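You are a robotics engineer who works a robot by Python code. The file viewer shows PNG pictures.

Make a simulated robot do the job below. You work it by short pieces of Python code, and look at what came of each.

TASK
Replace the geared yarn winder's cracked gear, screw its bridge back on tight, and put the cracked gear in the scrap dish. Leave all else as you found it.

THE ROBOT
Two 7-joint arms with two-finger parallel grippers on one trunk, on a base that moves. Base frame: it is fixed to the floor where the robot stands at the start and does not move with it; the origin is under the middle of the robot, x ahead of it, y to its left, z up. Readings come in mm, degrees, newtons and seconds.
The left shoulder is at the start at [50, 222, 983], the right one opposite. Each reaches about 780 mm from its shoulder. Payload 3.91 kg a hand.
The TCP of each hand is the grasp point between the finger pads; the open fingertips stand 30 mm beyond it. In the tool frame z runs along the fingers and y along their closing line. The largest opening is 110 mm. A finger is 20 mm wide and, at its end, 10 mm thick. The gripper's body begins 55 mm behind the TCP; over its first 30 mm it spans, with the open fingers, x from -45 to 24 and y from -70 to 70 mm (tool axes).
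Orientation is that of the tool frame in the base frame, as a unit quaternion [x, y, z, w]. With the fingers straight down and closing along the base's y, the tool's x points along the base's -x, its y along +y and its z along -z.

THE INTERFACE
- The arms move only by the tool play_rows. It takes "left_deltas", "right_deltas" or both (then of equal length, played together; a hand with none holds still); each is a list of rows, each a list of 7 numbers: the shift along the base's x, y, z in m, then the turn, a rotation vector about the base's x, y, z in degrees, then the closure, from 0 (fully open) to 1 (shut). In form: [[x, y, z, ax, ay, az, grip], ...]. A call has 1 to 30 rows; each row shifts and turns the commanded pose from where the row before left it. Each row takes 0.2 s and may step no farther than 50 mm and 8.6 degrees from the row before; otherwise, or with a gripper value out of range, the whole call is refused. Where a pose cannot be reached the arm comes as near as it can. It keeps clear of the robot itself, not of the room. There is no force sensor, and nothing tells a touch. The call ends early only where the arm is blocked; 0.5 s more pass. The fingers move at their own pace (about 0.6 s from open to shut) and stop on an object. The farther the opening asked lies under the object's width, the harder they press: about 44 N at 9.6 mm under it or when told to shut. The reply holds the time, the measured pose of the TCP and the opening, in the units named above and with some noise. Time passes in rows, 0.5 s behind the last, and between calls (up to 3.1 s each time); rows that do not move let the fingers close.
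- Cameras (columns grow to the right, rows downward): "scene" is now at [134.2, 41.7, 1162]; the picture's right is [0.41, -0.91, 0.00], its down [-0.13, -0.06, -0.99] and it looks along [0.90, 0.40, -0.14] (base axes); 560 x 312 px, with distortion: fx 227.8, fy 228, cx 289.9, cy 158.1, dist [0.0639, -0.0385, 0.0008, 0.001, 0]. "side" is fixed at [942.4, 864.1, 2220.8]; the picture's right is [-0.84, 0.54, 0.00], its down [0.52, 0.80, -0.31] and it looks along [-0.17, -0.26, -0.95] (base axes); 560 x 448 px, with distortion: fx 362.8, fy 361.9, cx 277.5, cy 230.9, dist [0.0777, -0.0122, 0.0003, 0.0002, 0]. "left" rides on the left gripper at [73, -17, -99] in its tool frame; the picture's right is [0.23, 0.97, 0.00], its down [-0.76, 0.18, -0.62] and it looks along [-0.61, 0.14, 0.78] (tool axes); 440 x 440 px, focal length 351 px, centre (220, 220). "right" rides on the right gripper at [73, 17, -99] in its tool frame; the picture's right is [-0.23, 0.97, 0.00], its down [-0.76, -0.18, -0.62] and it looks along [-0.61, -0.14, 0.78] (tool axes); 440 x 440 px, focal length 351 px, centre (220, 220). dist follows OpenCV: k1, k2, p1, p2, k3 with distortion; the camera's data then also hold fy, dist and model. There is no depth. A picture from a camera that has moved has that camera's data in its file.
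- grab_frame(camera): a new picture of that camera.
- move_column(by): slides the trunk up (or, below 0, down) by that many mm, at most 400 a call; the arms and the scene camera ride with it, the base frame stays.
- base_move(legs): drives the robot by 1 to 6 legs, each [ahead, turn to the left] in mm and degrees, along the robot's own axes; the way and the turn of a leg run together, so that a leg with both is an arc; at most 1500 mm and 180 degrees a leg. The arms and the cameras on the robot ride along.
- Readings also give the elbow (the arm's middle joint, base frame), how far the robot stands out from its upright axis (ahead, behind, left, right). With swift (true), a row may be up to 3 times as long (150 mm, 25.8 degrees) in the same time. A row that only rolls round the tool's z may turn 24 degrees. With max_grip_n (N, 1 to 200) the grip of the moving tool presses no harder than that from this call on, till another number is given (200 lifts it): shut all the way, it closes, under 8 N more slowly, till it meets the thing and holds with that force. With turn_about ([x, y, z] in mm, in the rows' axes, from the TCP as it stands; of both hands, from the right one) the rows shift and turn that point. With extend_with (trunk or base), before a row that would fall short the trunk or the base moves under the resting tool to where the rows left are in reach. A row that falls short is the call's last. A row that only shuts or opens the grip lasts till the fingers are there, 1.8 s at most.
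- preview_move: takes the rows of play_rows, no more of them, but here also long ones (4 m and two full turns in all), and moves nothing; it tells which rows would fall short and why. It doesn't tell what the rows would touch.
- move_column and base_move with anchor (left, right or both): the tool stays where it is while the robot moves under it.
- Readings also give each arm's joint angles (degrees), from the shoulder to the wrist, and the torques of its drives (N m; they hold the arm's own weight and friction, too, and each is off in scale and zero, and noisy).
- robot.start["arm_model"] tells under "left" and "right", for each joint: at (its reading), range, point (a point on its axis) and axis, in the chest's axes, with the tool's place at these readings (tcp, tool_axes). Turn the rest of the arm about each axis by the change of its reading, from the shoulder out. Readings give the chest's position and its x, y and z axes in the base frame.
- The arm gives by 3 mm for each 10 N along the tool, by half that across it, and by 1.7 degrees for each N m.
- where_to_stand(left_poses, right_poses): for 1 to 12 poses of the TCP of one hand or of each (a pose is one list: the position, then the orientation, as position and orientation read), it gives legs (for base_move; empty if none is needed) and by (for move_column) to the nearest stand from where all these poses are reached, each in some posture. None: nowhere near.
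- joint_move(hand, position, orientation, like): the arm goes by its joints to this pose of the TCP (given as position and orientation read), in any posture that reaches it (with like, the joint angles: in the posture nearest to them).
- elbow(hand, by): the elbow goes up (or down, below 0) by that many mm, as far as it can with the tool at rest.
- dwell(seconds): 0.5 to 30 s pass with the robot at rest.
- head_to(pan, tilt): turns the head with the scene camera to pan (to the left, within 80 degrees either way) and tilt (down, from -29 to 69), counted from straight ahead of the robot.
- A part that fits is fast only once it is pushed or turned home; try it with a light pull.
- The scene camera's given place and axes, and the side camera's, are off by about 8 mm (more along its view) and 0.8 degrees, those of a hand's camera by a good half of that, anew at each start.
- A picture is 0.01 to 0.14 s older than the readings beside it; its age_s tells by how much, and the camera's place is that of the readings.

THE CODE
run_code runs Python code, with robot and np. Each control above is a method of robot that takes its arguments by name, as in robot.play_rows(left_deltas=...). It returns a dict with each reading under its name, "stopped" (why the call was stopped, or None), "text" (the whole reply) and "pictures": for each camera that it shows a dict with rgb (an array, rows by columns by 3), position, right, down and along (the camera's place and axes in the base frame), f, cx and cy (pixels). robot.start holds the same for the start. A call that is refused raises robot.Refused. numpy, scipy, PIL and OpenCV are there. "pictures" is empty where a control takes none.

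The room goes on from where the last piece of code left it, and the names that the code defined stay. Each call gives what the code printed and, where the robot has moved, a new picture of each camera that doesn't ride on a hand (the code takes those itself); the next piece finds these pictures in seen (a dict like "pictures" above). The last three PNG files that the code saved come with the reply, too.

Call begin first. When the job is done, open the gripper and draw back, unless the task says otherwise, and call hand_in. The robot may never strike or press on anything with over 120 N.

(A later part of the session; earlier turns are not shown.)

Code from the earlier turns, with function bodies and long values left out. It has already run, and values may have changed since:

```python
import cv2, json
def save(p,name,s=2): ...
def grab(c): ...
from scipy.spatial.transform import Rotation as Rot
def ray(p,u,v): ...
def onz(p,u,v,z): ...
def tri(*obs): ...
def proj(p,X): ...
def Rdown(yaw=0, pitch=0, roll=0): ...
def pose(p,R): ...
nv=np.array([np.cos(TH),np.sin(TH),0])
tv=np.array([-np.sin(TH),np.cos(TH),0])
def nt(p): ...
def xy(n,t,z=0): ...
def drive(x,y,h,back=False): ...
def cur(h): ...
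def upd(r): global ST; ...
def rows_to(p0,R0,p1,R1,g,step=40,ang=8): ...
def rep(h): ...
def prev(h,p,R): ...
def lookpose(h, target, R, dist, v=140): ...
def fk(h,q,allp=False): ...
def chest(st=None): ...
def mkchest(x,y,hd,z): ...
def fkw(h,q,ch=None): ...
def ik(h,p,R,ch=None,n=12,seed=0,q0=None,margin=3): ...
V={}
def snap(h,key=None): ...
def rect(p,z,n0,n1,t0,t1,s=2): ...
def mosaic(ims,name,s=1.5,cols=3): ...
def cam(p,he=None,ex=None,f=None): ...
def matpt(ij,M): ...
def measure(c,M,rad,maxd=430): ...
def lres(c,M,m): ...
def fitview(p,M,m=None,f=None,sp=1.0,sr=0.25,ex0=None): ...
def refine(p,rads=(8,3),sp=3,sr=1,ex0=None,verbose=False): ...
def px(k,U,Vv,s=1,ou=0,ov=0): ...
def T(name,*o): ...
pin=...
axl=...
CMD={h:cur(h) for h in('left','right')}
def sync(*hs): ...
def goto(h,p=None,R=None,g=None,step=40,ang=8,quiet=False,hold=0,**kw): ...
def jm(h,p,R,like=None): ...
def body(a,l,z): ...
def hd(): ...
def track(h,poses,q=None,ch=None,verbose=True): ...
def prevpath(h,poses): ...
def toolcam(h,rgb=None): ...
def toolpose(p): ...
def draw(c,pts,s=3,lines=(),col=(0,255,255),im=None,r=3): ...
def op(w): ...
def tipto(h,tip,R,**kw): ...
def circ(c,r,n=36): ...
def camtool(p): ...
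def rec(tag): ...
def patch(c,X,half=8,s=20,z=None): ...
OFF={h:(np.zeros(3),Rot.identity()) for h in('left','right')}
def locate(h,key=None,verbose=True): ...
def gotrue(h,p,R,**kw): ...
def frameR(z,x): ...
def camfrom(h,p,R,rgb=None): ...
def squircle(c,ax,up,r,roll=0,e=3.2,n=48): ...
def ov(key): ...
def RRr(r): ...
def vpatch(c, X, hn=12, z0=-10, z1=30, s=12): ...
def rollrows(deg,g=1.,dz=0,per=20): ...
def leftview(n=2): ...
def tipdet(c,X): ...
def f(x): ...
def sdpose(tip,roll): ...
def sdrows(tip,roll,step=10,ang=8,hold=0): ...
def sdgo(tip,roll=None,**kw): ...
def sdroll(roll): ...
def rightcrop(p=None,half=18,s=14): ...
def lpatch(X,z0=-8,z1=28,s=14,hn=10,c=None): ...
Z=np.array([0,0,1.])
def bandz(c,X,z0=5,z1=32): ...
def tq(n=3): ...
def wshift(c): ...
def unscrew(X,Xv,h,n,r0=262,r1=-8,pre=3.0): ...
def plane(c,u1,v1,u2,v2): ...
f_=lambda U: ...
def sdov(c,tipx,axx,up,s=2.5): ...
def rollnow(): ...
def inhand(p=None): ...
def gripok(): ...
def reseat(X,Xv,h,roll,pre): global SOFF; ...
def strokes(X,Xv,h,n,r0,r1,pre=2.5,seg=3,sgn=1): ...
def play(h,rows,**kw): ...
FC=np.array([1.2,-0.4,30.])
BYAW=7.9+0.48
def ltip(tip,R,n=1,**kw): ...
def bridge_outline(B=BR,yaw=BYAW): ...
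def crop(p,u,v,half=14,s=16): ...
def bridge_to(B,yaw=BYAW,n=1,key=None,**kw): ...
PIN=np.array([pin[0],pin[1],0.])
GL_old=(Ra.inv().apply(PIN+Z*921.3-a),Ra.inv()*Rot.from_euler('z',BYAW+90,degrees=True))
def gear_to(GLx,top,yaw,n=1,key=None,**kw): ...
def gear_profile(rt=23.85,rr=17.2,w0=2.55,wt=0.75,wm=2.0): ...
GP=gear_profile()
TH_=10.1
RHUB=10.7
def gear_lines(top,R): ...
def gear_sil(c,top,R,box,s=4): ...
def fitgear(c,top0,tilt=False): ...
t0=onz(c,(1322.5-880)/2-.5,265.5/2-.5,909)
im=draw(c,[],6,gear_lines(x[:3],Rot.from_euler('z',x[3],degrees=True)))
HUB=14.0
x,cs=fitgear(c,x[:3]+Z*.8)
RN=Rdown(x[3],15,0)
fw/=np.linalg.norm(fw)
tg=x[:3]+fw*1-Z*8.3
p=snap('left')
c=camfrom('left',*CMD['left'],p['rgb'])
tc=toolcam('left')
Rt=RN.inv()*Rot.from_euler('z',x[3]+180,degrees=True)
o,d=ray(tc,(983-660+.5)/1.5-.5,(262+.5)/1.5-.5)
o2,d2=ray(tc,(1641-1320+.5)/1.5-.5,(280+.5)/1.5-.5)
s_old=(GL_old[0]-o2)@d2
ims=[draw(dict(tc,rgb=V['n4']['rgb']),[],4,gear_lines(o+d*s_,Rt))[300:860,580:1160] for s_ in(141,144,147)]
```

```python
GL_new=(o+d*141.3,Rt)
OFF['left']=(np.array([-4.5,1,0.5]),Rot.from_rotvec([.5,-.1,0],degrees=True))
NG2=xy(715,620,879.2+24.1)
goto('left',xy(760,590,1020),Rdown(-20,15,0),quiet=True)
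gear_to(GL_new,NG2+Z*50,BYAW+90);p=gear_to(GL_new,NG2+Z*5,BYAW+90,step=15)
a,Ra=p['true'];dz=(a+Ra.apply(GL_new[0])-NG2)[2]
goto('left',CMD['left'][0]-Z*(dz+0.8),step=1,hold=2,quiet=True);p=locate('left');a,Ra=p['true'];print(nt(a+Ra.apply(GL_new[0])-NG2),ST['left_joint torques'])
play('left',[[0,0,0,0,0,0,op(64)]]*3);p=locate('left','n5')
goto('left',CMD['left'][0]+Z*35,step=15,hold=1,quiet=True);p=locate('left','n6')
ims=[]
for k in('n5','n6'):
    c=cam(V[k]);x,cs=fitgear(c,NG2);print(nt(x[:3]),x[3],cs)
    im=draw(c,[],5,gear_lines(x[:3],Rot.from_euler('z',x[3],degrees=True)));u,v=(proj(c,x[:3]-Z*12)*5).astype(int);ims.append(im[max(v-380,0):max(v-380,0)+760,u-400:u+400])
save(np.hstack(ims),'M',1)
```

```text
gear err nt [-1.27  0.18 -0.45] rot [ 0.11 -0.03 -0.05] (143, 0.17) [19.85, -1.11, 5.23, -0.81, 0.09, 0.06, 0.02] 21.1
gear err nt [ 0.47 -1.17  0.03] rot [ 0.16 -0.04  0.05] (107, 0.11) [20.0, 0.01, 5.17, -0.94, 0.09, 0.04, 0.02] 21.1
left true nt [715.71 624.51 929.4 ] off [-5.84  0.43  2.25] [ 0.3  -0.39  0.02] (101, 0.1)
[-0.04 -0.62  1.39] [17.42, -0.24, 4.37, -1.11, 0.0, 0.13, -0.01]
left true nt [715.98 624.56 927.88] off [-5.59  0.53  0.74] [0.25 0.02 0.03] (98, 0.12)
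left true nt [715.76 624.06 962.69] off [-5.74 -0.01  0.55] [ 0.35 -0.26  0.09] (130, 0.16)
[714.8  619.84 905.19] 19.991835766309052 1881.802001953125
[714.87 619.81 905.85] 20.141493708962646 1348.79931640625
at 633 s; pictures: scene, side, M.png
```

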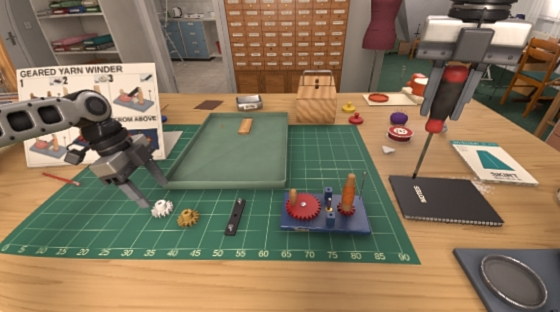

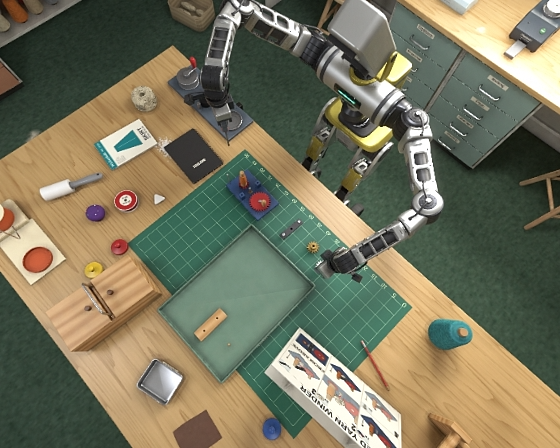

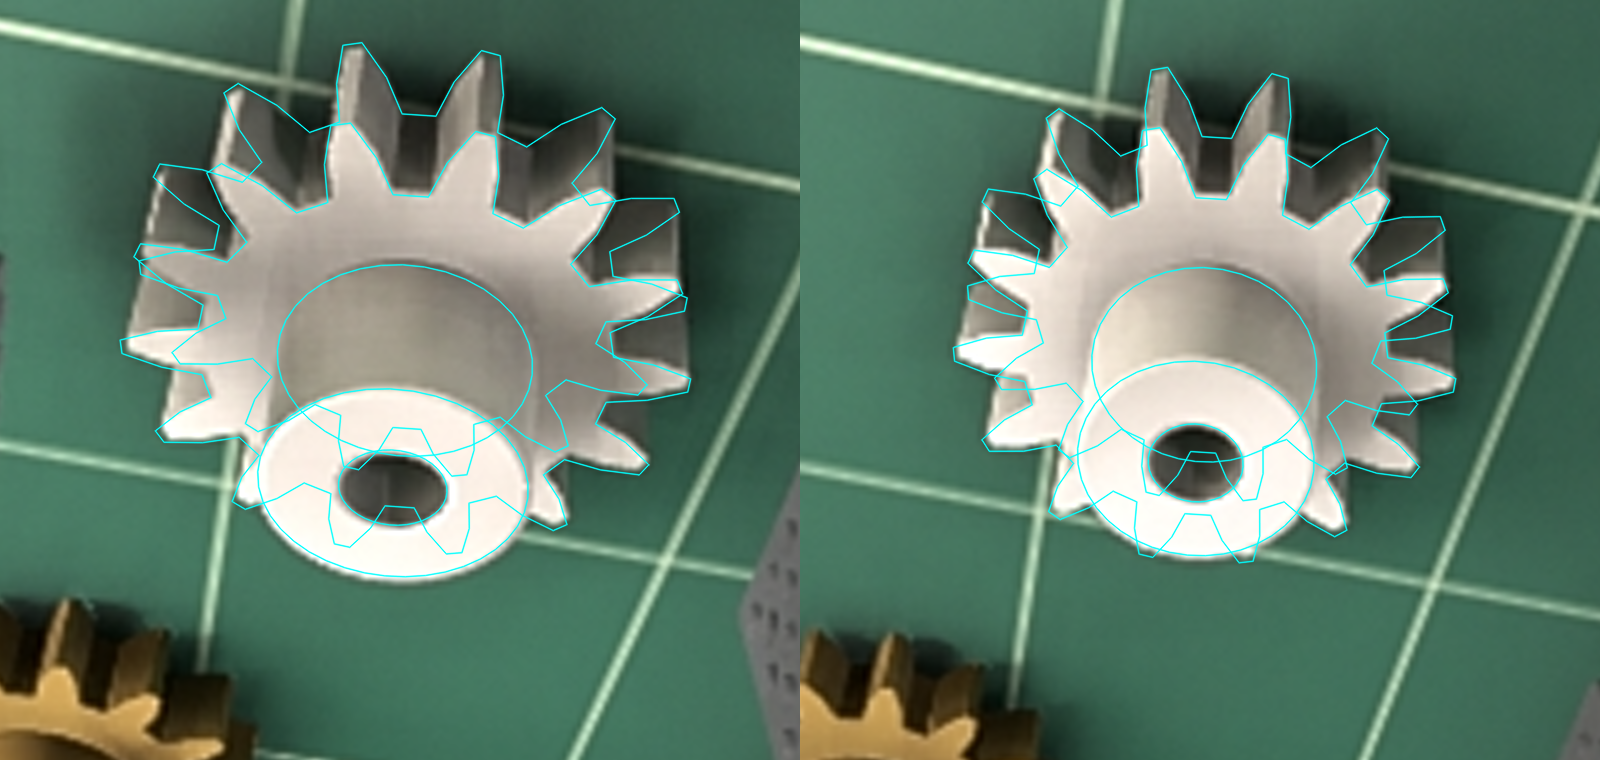

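```python
NT=xy(714.8,618.0,903.4);ph=20.07+3*360/14
RN=Rdown(ph-180,15,0);tg=NT-1.2*tv-Z*9.3
p=ltip(tg+Z*15,RN,1,g=op(34),step=10);p=ltip(tg,RN,2,step=4)
play('left',[[0,0,0,0,0,0,1.]]*3,max_grip_n=22);rep('left');p=locate('left','n7');a,Ra=p['true']
GL=(Ra.inv().apply(NT-a),Ra.inv()*Rot.from_euler('z',ph,degrees=True));print(GL[0],GL_old[0],(GL[1].inv()*GL_old[1]).as_rotvec(degrees=True))
goto('left',CMD['left'][0]+Z*40,step=10,hold=1,quiet=True);p=snap('left','n8')
ims=[draw(dict(tc,rgb=V['n8']['rgb']),[],4,gear_lines(*GL))[330:890,580:1160],draw(dict(tc,rgb=V['oldin']['rgb']),[],4,gear_lines(*GL_old))[330:890,580:1160]]
save(np.hstack(ims),'M',1.5)
```

```text
left tip err nt [ 1.16  0.86 -0.11] rot [ 0.02 -0.03 -0.07] (109, 0.16)
left tip err nt [-2.28  0.73 -0.14] rot [ 0.05 -0.01 -0.07] (99, 0.16)
left tip err nt [ 0.75  0.02 -0.04] rot [ 0.02 -0.01 -0.06] (99, 0.16)
left p [630.  715.7 924.6] nt [722.39 622.32 924.6 ] z [ 0.03 -0.26 -0.96] y [ 0.99  0.13 -0.  ] open 21.0 q [93.2, 49.0, -111.7, 66.0, 116.0, -71.3, -84.1]
left true nt [716.21 623.31 923.16] off [-6.18  1.42  0.12] [ 0.46 -0.29 -0.06] (90, 0.09)
[-0.04 -1.35 20.47] [-0.31 -0.78 21.14] [ 0.05 -0.24 -0.34]
at 639 s; pictures: scene, side, M.png
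```

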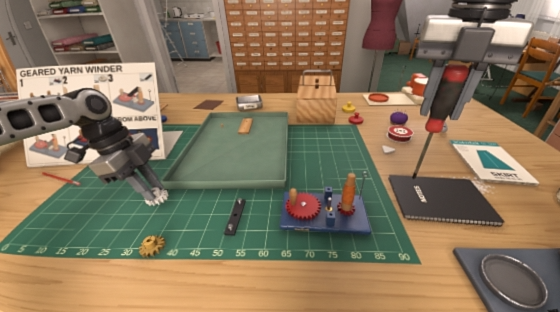

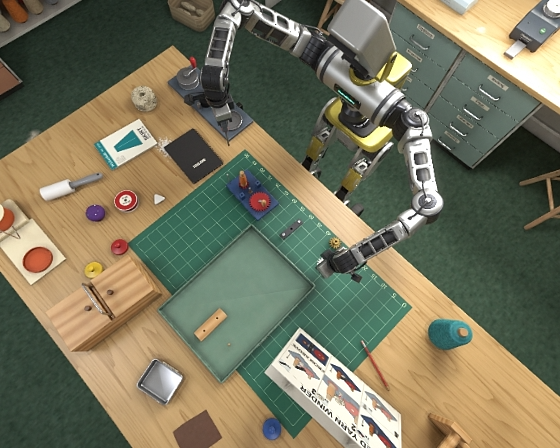

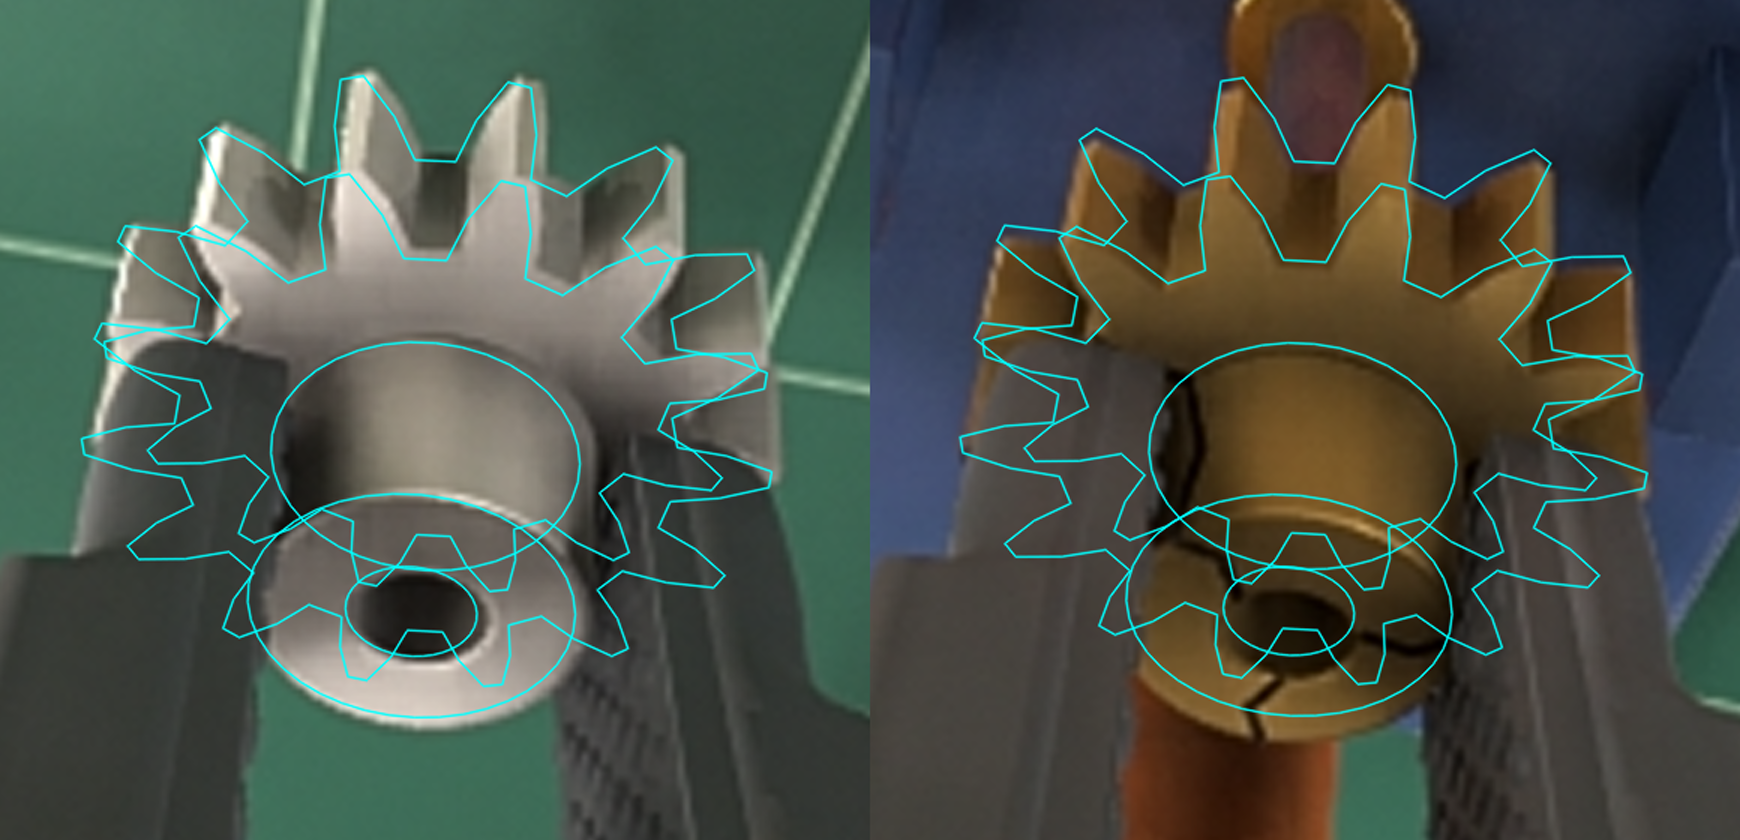

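```python
C=grab('scene');S2=grab('side')
print(nt(tri((C,152,245),(S2,335,243))[0]),tri((C,152,245),(S2,335,243))[1],nt(onz(C,152,245,890)),nt(onz(S2,335,243,890)))
save(np.hstack([cv2.resize(C['rgb'][150:290,90:260],None,fx=6,fy=6,interpolation=cv2.INTER_CUBIC),cv2.resize(S2['rgb'][200:305,280:390],None,fx=8,fy=8,interpolation=cv2.INTER_CUBIC)]),'M',1)
mosaic([V['n6'],V['n7'],V['n8']],'M2',1.5)
```

```text
[628.04 572.06 884.54] [0.2 0.2] [624.42 568.33 890.  ] [629.91 572.55 890.  ]
at 639 s; pictures: M.png, M2.png
```

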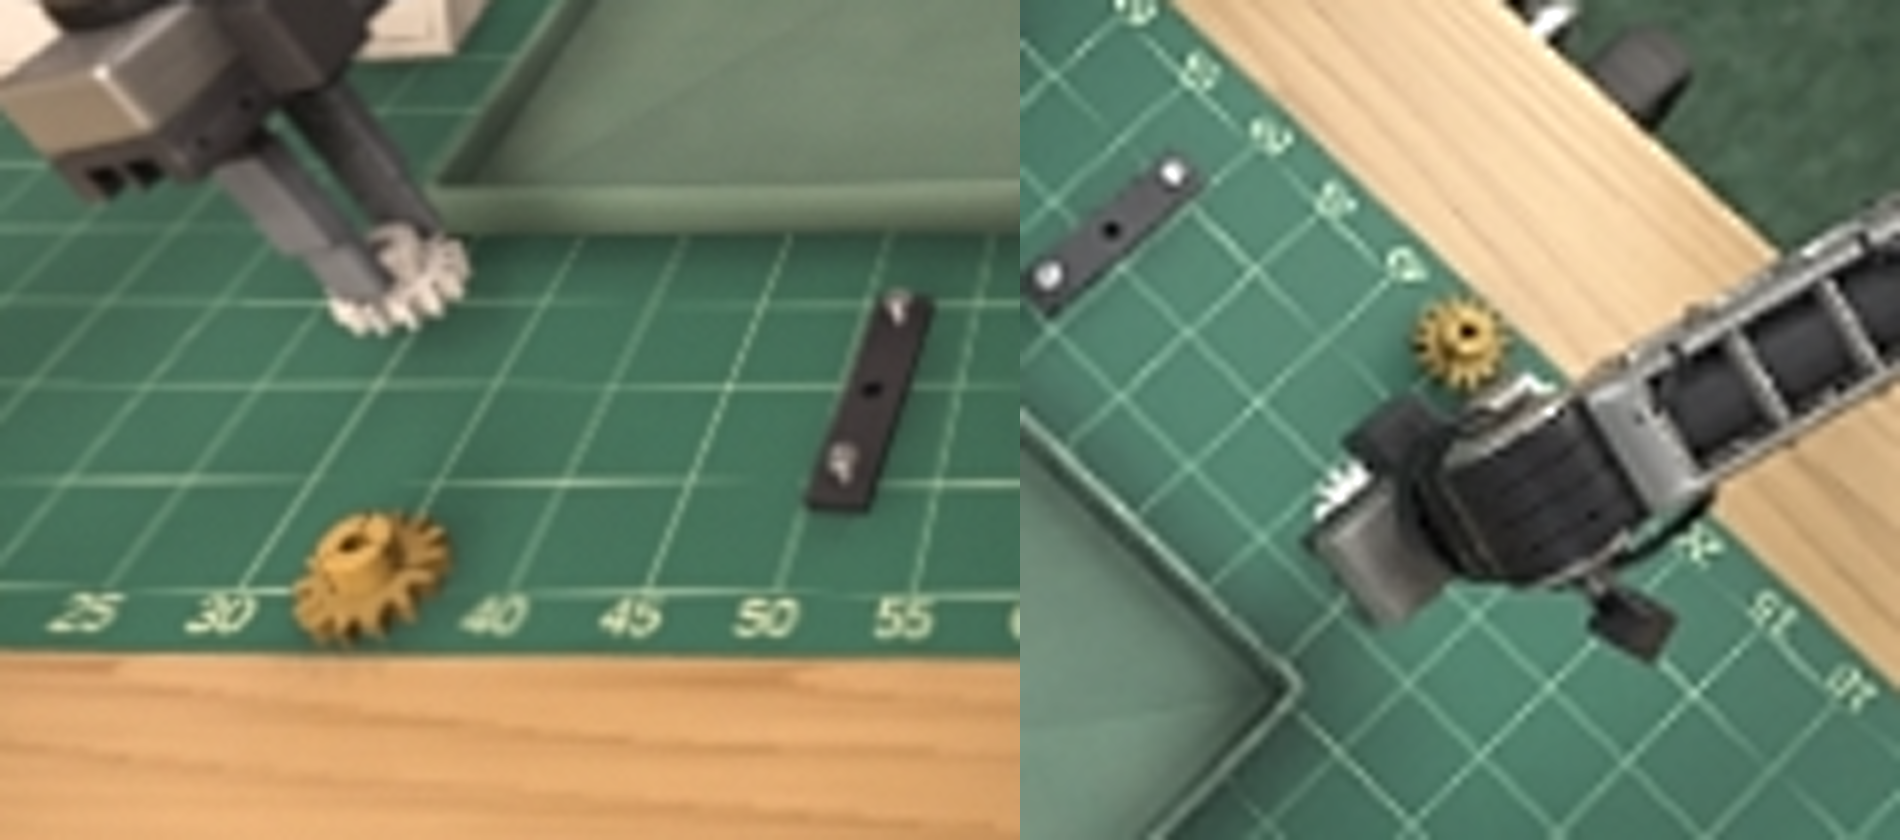

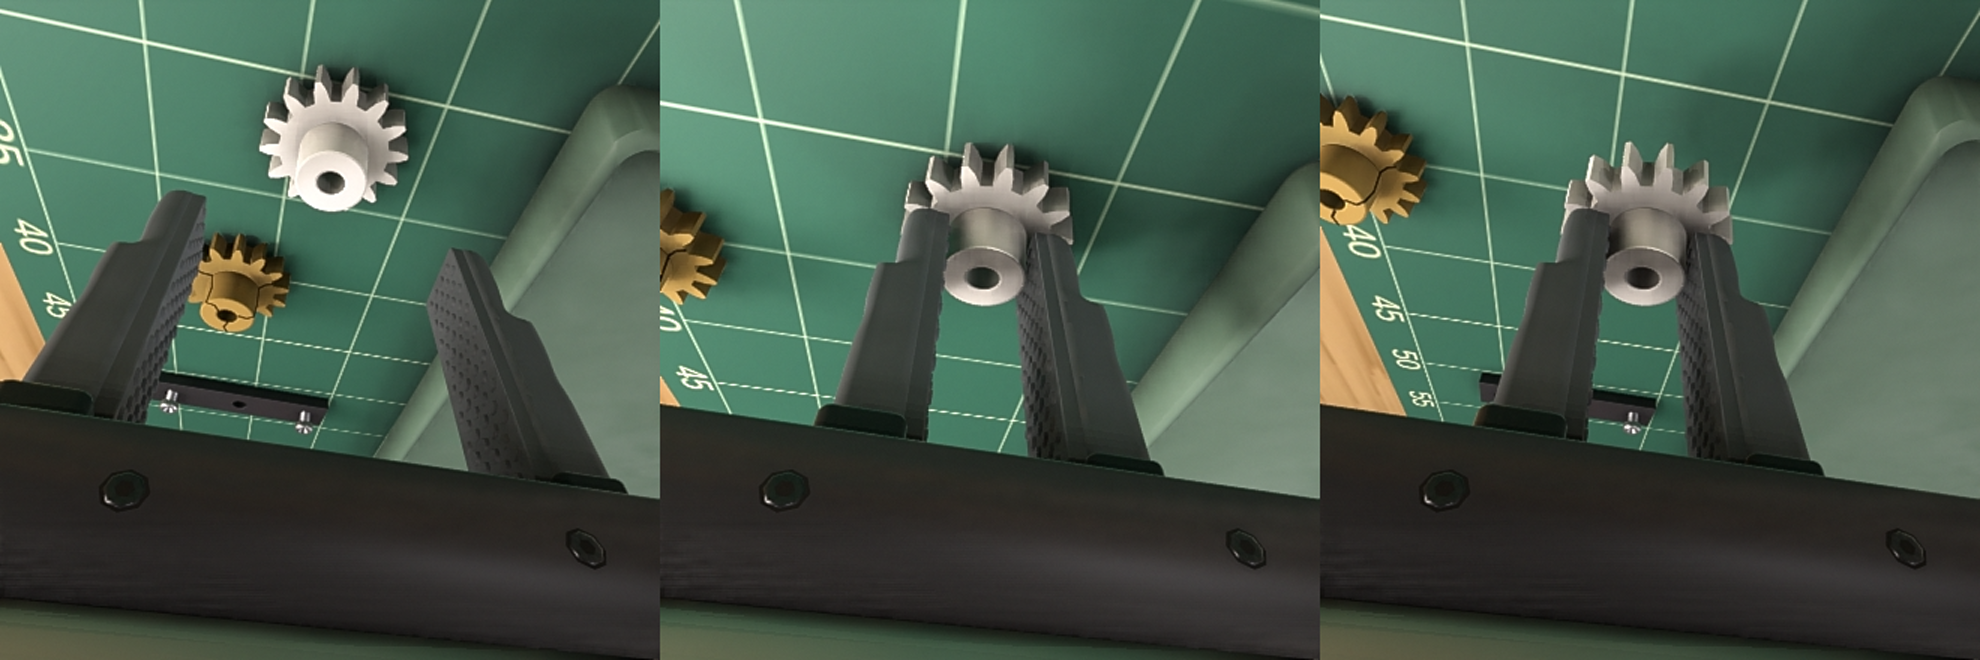

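```python
GL=(np.array([-0.04,-0.55,20.4]),GL[1]);GYAW=BYAW+90
hA_=PIN-40.4*nv-0.7*tv+Z*923.6;hB_=PIN+40.5*nv+Z*923.6
goto('left',CMD['left'][0]+Z*60,quiet=True)
p=gear_to(GL,PIN+Z*1005+tv*45,GYAW,key='q0')
p=gear_to(GL,PIN+Z*980+tv*12,GYAW,key='q1',step=12)
save(np.hstack([draw(cam(V[k]),[pin,axl,hA_,hB_],2) for k in('q0','q1')]),'M',1)
save(patch(cam(V['q0']),PIN+Z*908,60,7),'M2',1)
```

```text
gear err nt [ 4.63 -0.65 -0.58] rot [-0.07 -0.01  0.47] (160, 0.12) [21.4, 0.79, 5.18, -2.24, 0.08, 0.09, -0.06] 21.0
gear err nt [ 0.1  -1.99  1.76] rot [ 0.02  0.07 -0.05] (122, 0.11) [21.9, 0.94, 5.12, -1.89, 0.11, 0.21, -0.05] 21.0
at 644 s; pictures: scene, side, M.png, M2.png
```

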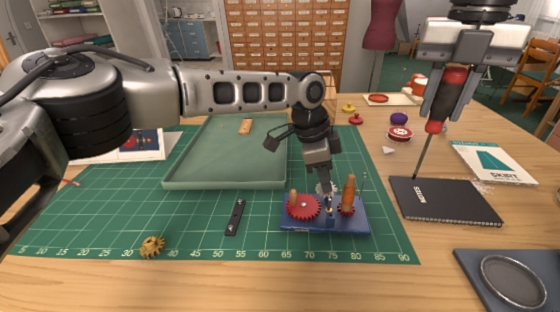

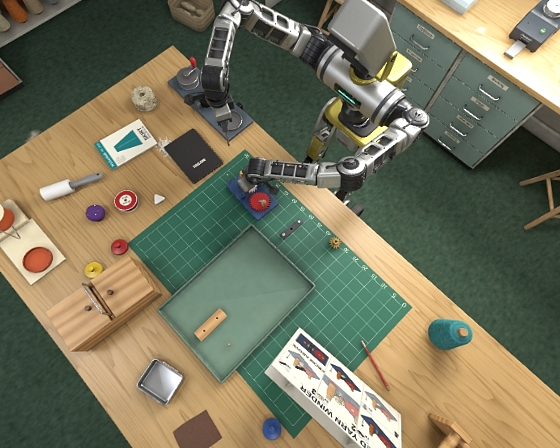

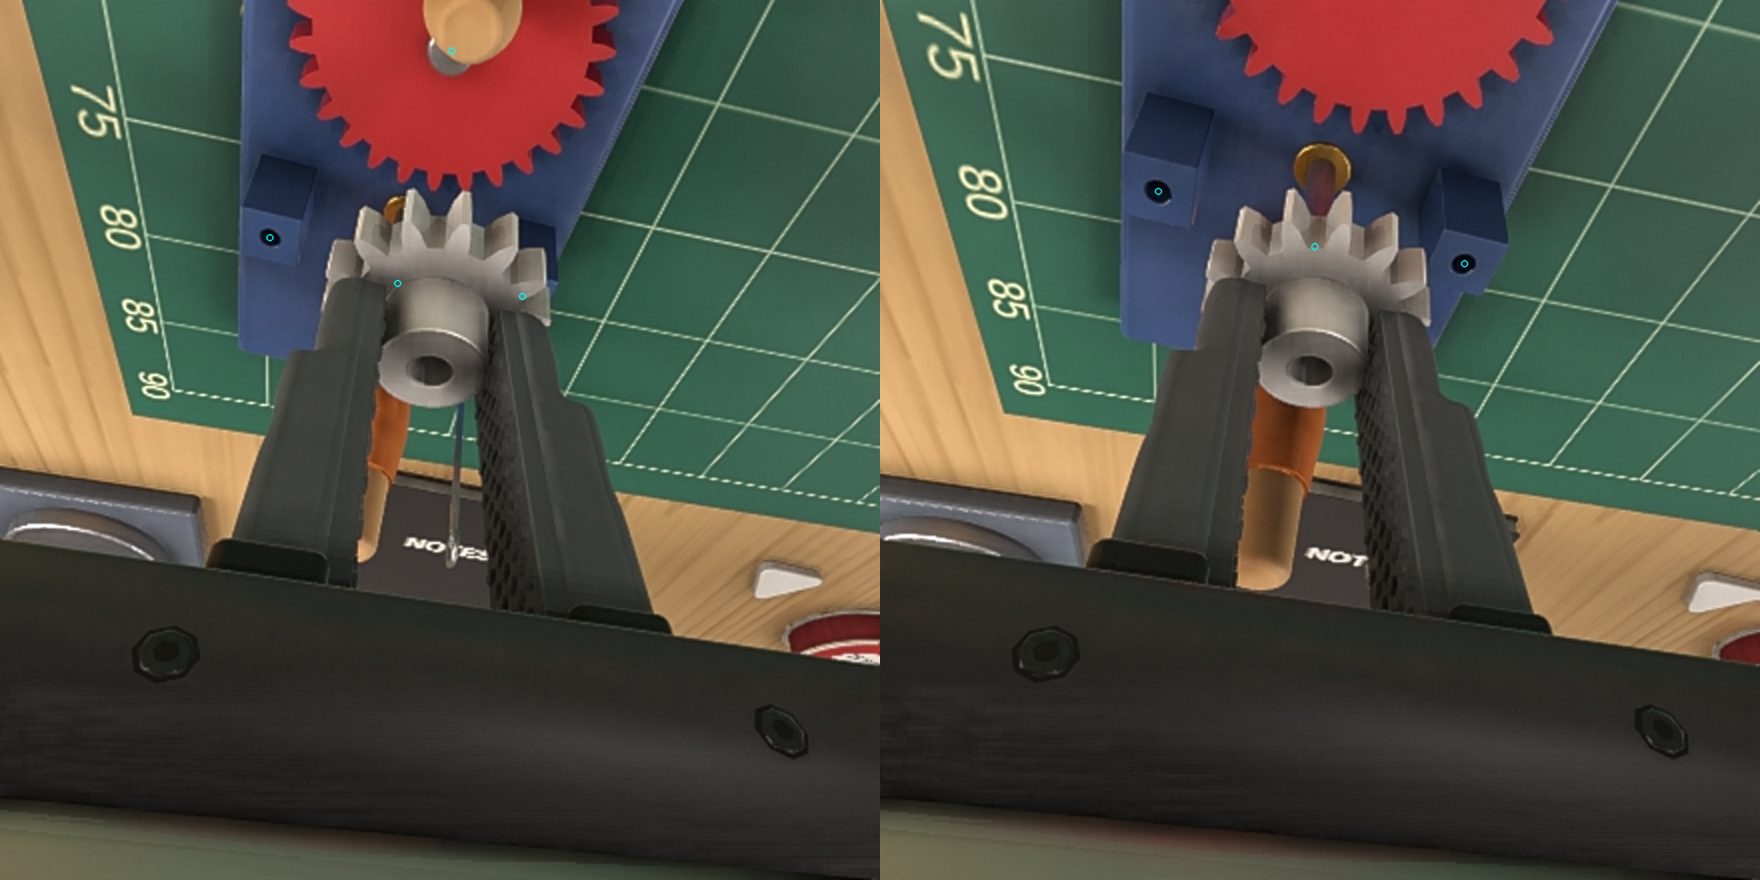

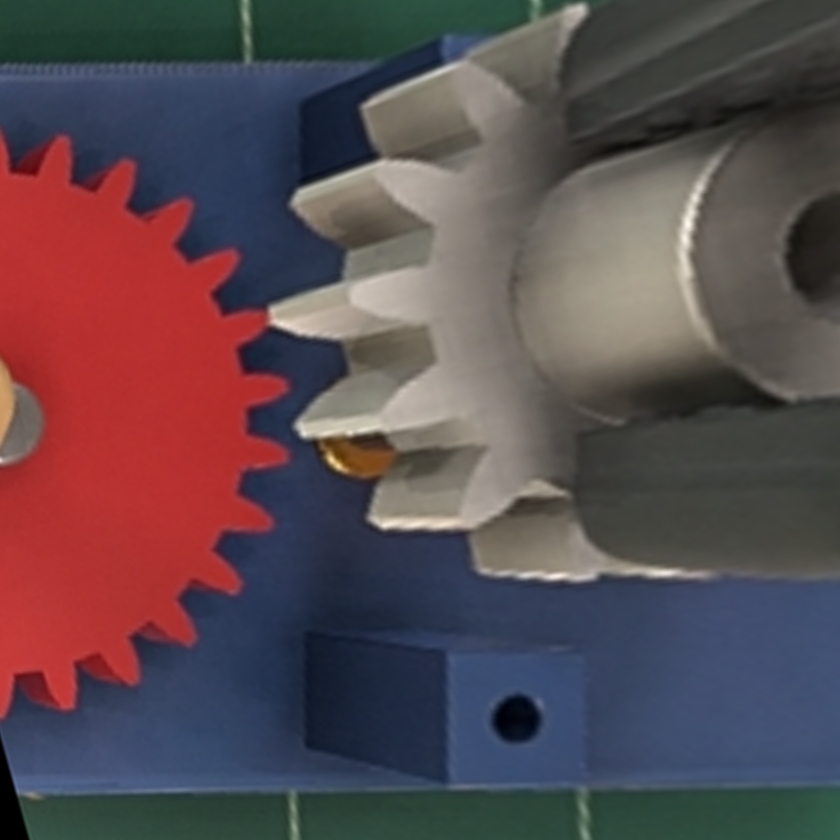

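```python
p=gear_to(GL,PIN+Z*963+tv*3,GYAW,step=6)
p=gear_to(GL,PIN+Z*958,GYAW,n=2,key='q2',step=2)
sdroll(262);sdgo(xy(730,70,1020),hold=2);pr=locate('right','q3')
SP=xy(730,168.2,908)
save(np.hstack([patch(cam(pr),SP,32,12),patch(cam(V['r5']),SP,32,12)]),'M',1);save(pr,'R',2)
```

```text
gear err nt [-0.43 -0.65 -0.58] rot [-0.02  0.13 -0.11] (110, 0.12) [22.42, 0.84, 4.89, -1.76, 0.03, 0.2, -0.01] 21.0
gear err nt [ 0.23 -1.09  0.55] rot [ 0.01 -0.37 -0.1 ] (110, 0.11) [22.32, 0.8, 5.06, -1.91, 0.11, 0.11, -0.04] 21.0
gear err nt [-0.4   0.49 -0.59] rot [-0.03  0.17  0.41] (110, 0.11) [21.56, 0.15, 4.98, -2.08, 0.05, 0.16, -0.01] 21.0
right true nt [ 732.34   70.27 1179.65] off [-0.21  2.59 -6.89] [-0.56 -0.   -0.43] (60, 0.05)
at 650 s; pictures: scene, side, M.png, R.png
```

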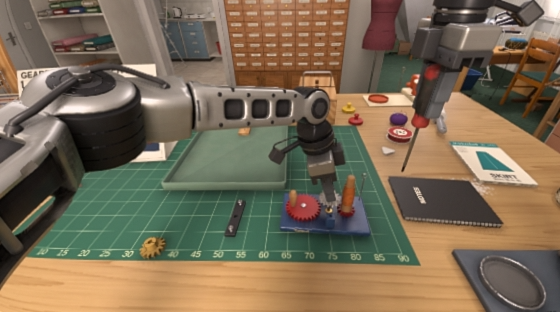

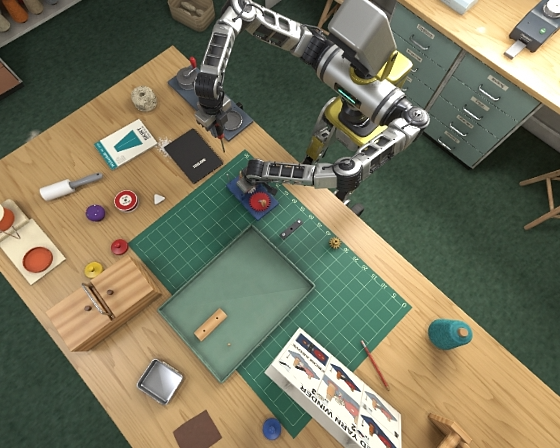

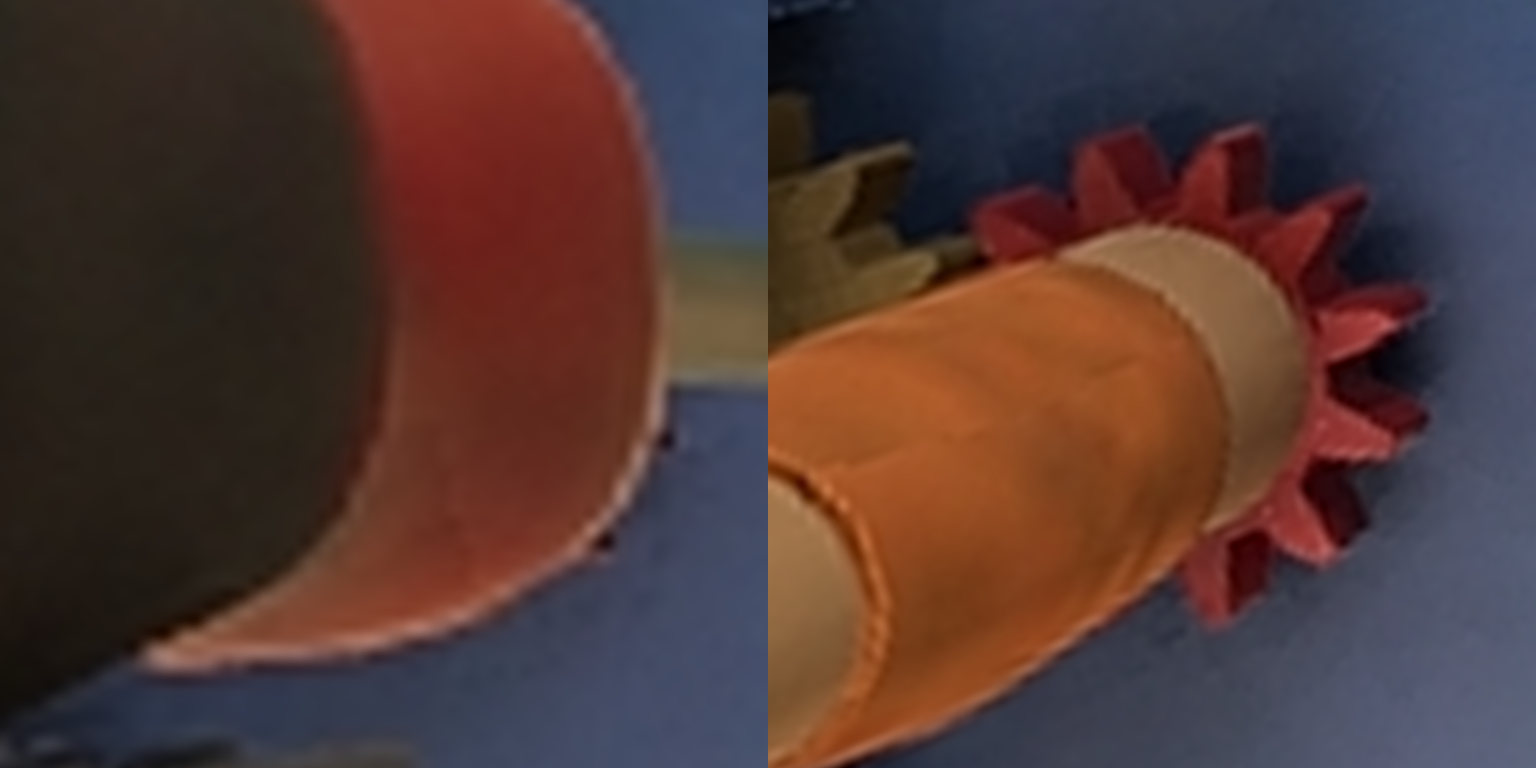

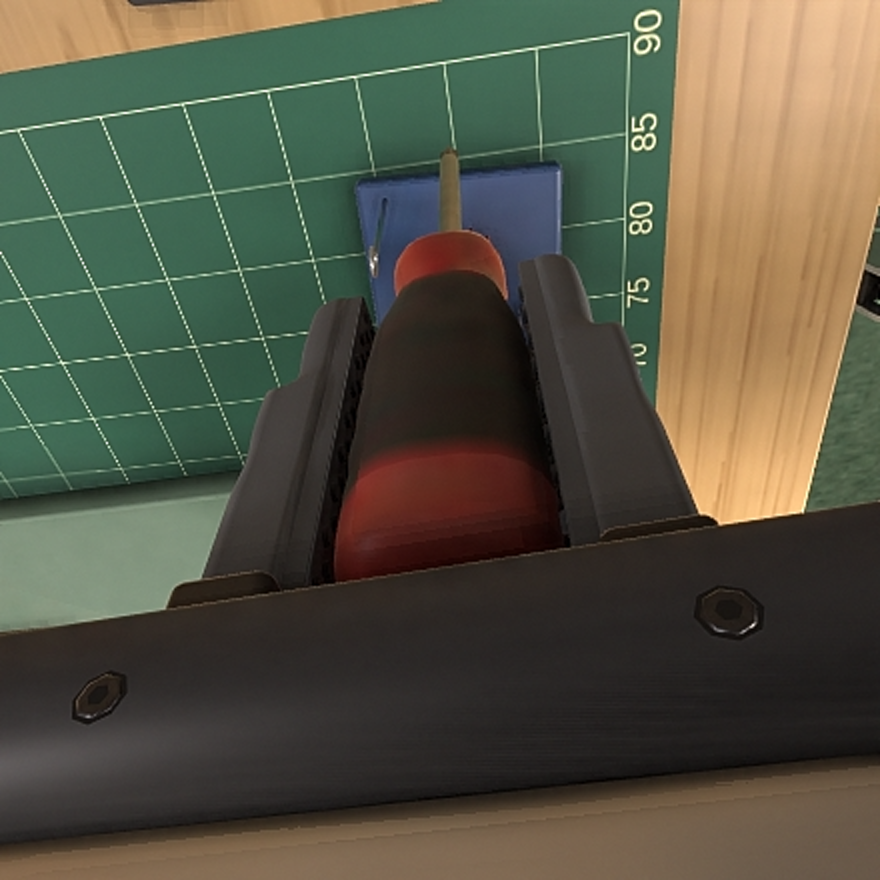

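```python
sdgo(xy(650,80,1010),step=25,hold=2);pr=locate('right','q3')
save(np.hstack([patch(cam(pr),SP,32,12),patch(cam(V['r5']),SP,32,12)]),'M',1);save(pr,'R',2)
```

```text
right true nt [ 648.66   78.41 1172.11] off [-3.61  0.25 -4.43] [-0.27 -0.34 -0.51] (46, 0.09)
at 652 s; pictures: scene, side, M.png, R.png
```

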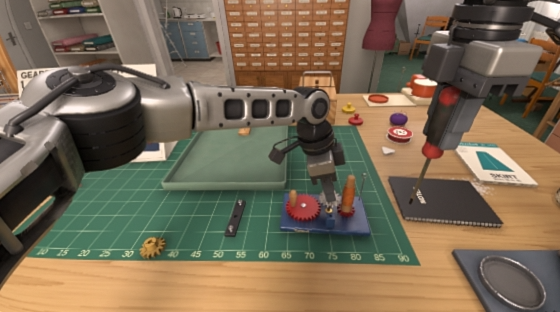

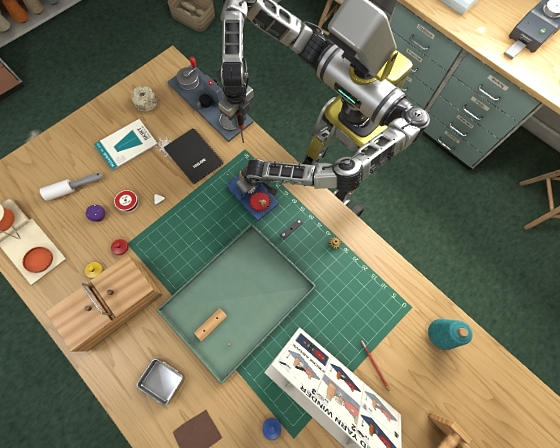

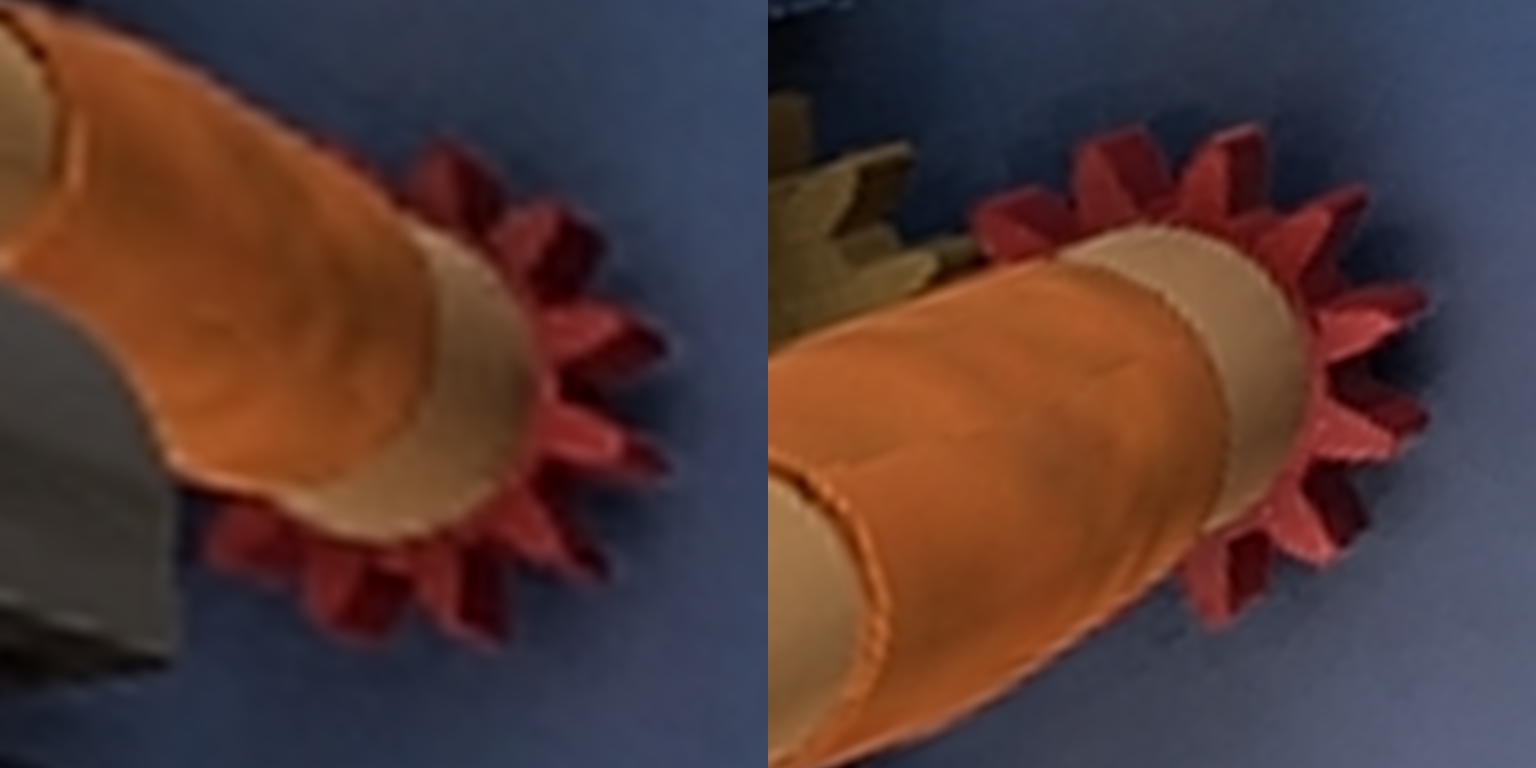

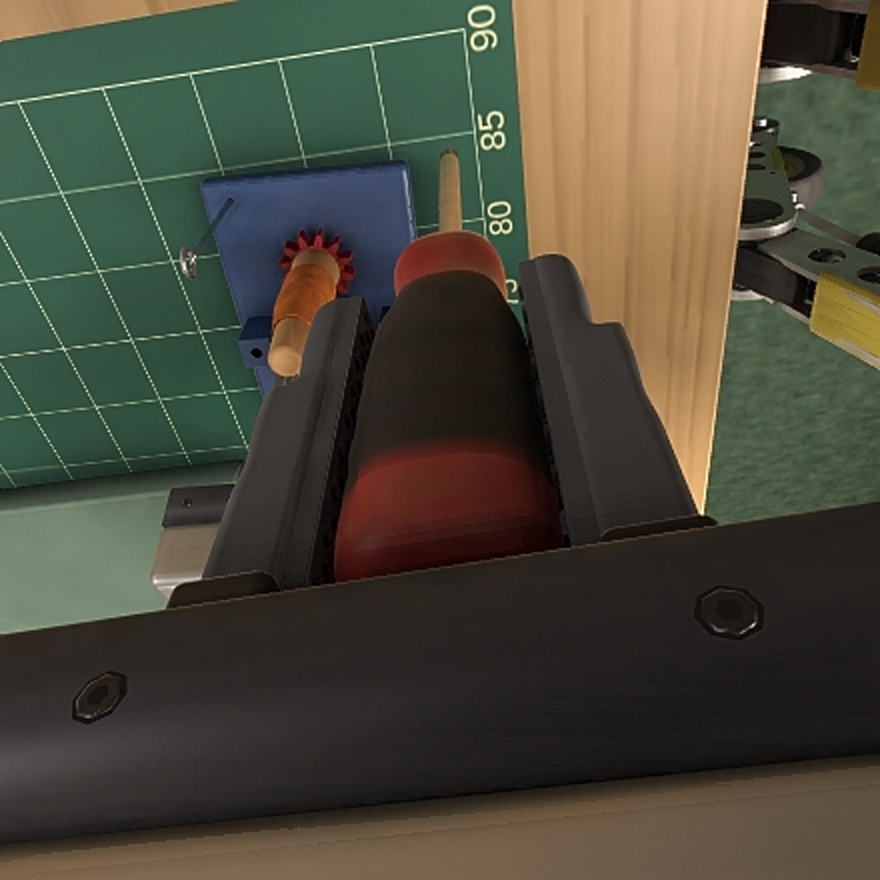

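```python
def gstate(key=None):
    p=locate('left',key,verbose=False);a,Ra=p['true'];X=a+Ra.apply(GL[0])
    print('hubtop',nt(X-PIN),'lag',(a-CMD['left'][0])[2].round(2),ST['left_joint torques'],ST['left_opening']);return p,X
gstate();ims=[]
for dz in(3,3,3,6):
    goto('left',CMD['left'][0]-Z*dz,step=1,hold=2,quiet=True);p,X=gstate()
    ims.append(draw(dict(tc,rgb=p['rgb']),[],3,[gear_lines(*GL)[i] for i in(0,4)])[200:720,420:900])
    if OFF['left'][0][2]>3.5: print('lagging');break
save(np.hstack(ims),'M',1)
```

```text
hubtop [ -0.5    0.43 957.43] lag 0.78 [22.31, 0.35, 4.98, -1.91, 0.07, 0.16, -0.03] 21.0
hubtop [ -0.09   0.15 954.1 ] lag 0.45 [21.14, 0.35, 4.64, -1.87, 0.0, 0.03, -0.02] 21.0
hubtop [ -0.02   0.12 951.75] lag 1.1 [22.03, 0.22, 4.83, -1.92, 0.01, 0.12, -0.01] 21.0
hubtop [ -0.15   0.19 948.34] lag 0.68 [20.81, 0.88, 4.11, -1.47, -0.06, -0.29, 0.0] 21.0
hubtop [ -0.45  -0.   943.29] lag 1.62 [19.91, 1.03, 3.78, -1.15, 0.06, -0.56, -0.01] 21.0
at 657 s; pictures: scene, side, M.png
```

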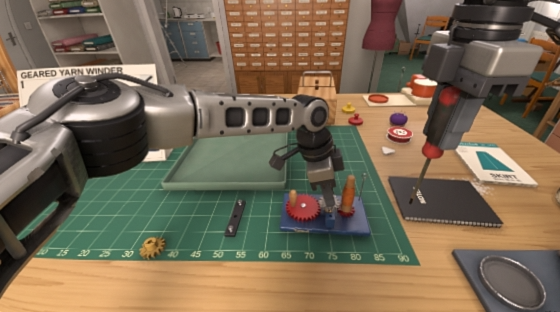

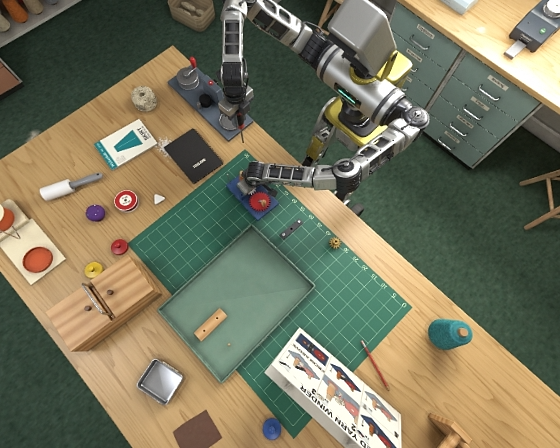

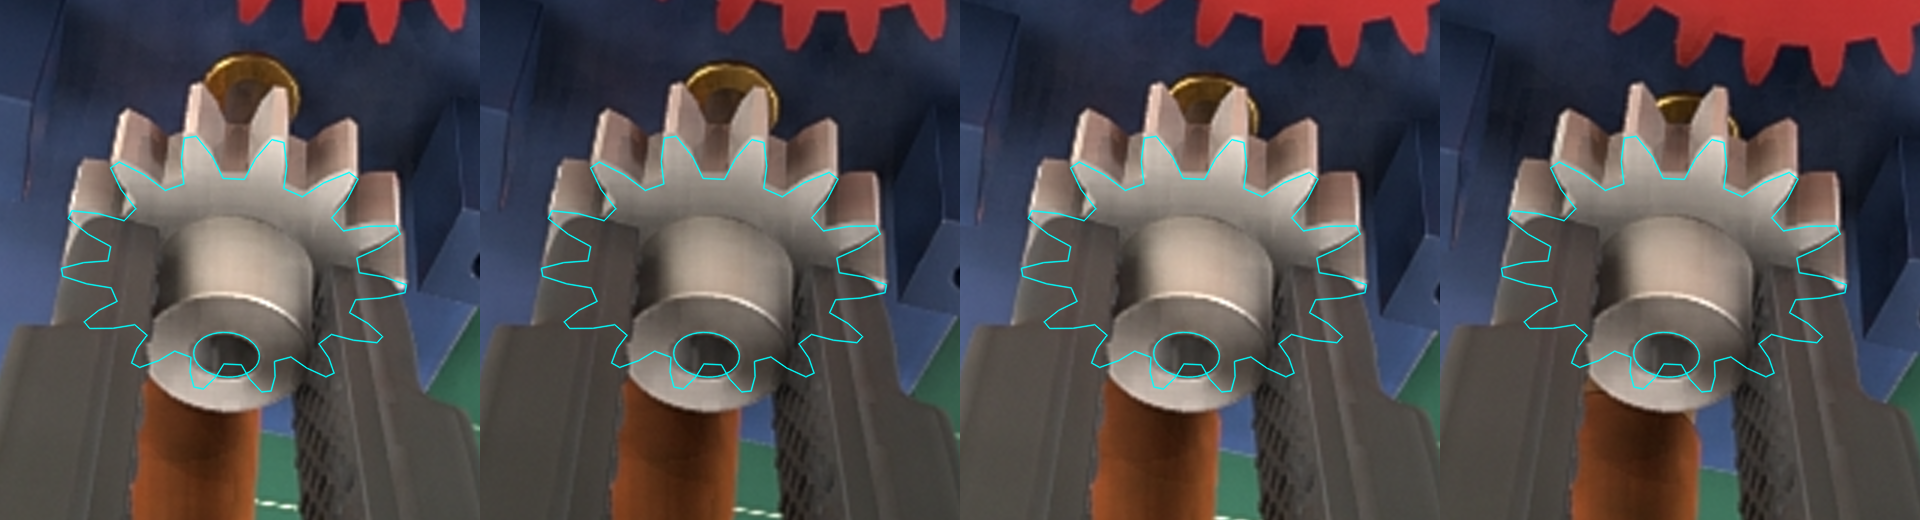

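```python
import inspect
gstate()
```

```text
hubtop [ -0.45  -0.02 943.29] lag 1.62 [19.91, 1.03, 3.78, -1.15, 0.06, -0.56, -0.01] 21.0
at 657 s; pictures: none, as the robot has not moved
```

```python
for i in range(3):
    goto('left',CMD['left'][0]-Z*3,step=1,hold=2,quiet=True);p,X=gstate('L')
save(p['rgb'],'L',2)
```

```text
hubtop [ -0.17   0.15 939.32] lag 0.66 [21.63, 0.98, 4.52, -2.33, -0.06, -0.25, -0.02] 21.0
hubtop [  0.01   0.12 936.85] lag 1.19 [21.6, 0.03, 4.91, -1.9, 0.06, 0.12, -0.01] 21.0
hubtop [ -0.06   0.08 932.87] lag 0.24 [21.67, 1.3, 4.13, -1.74, -0.13, -0.25, 0.01] 21.0
at 660 s; pictures: scene, side, L.png
```

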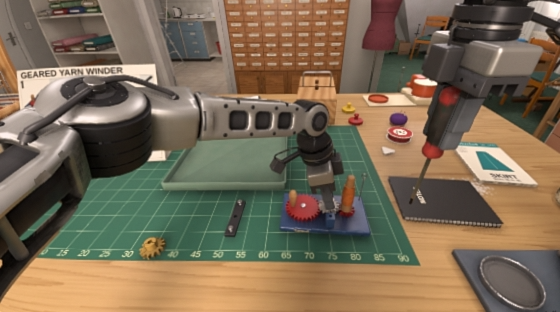

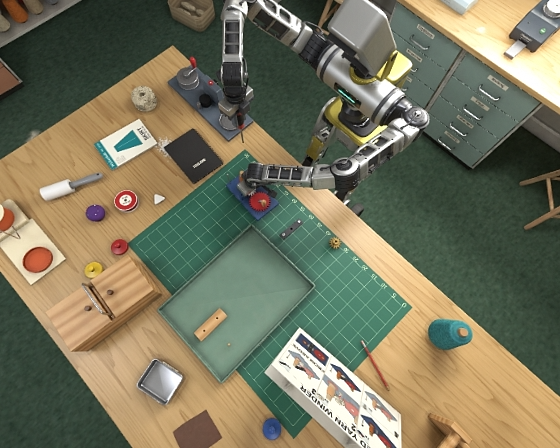

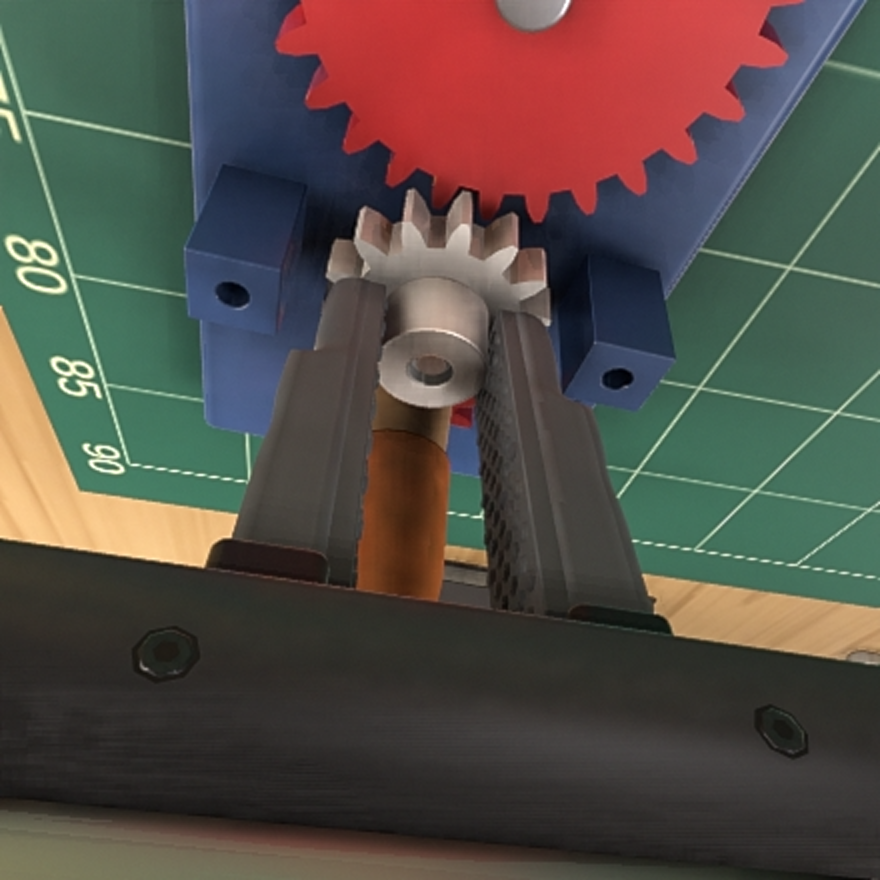

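```python
for i in range(3):
    goto('left',CMD['left'][0]-Z*2,step=1,hold=2,quiet=True);p,X=gstate('L')
    if (p['true'][0]-CMD['left'][0])[2]>2.5: break
save(p['rgb'],'L',2)
```

```text
hubtop [ -0.31   0.02 931.51] lag 0.87 [19.91, 0.7, 3.79, -1.58, 0.01, -0.46, 0.0] 21.0
hubtop [ -0.1    0.12 929.59] lag 0.95 [20.89, 0.78, 3.86, -1.86, -0.1, -0.32, -0.02] 21.0
hubtop [ -0.08   0.12 927.05] lag 0.41 [21.02, 0.79, 3.81, -2.01, -0.13, -0.31, -0.01] 21.0
at 663 s; pictures: scene, side, L.png
```

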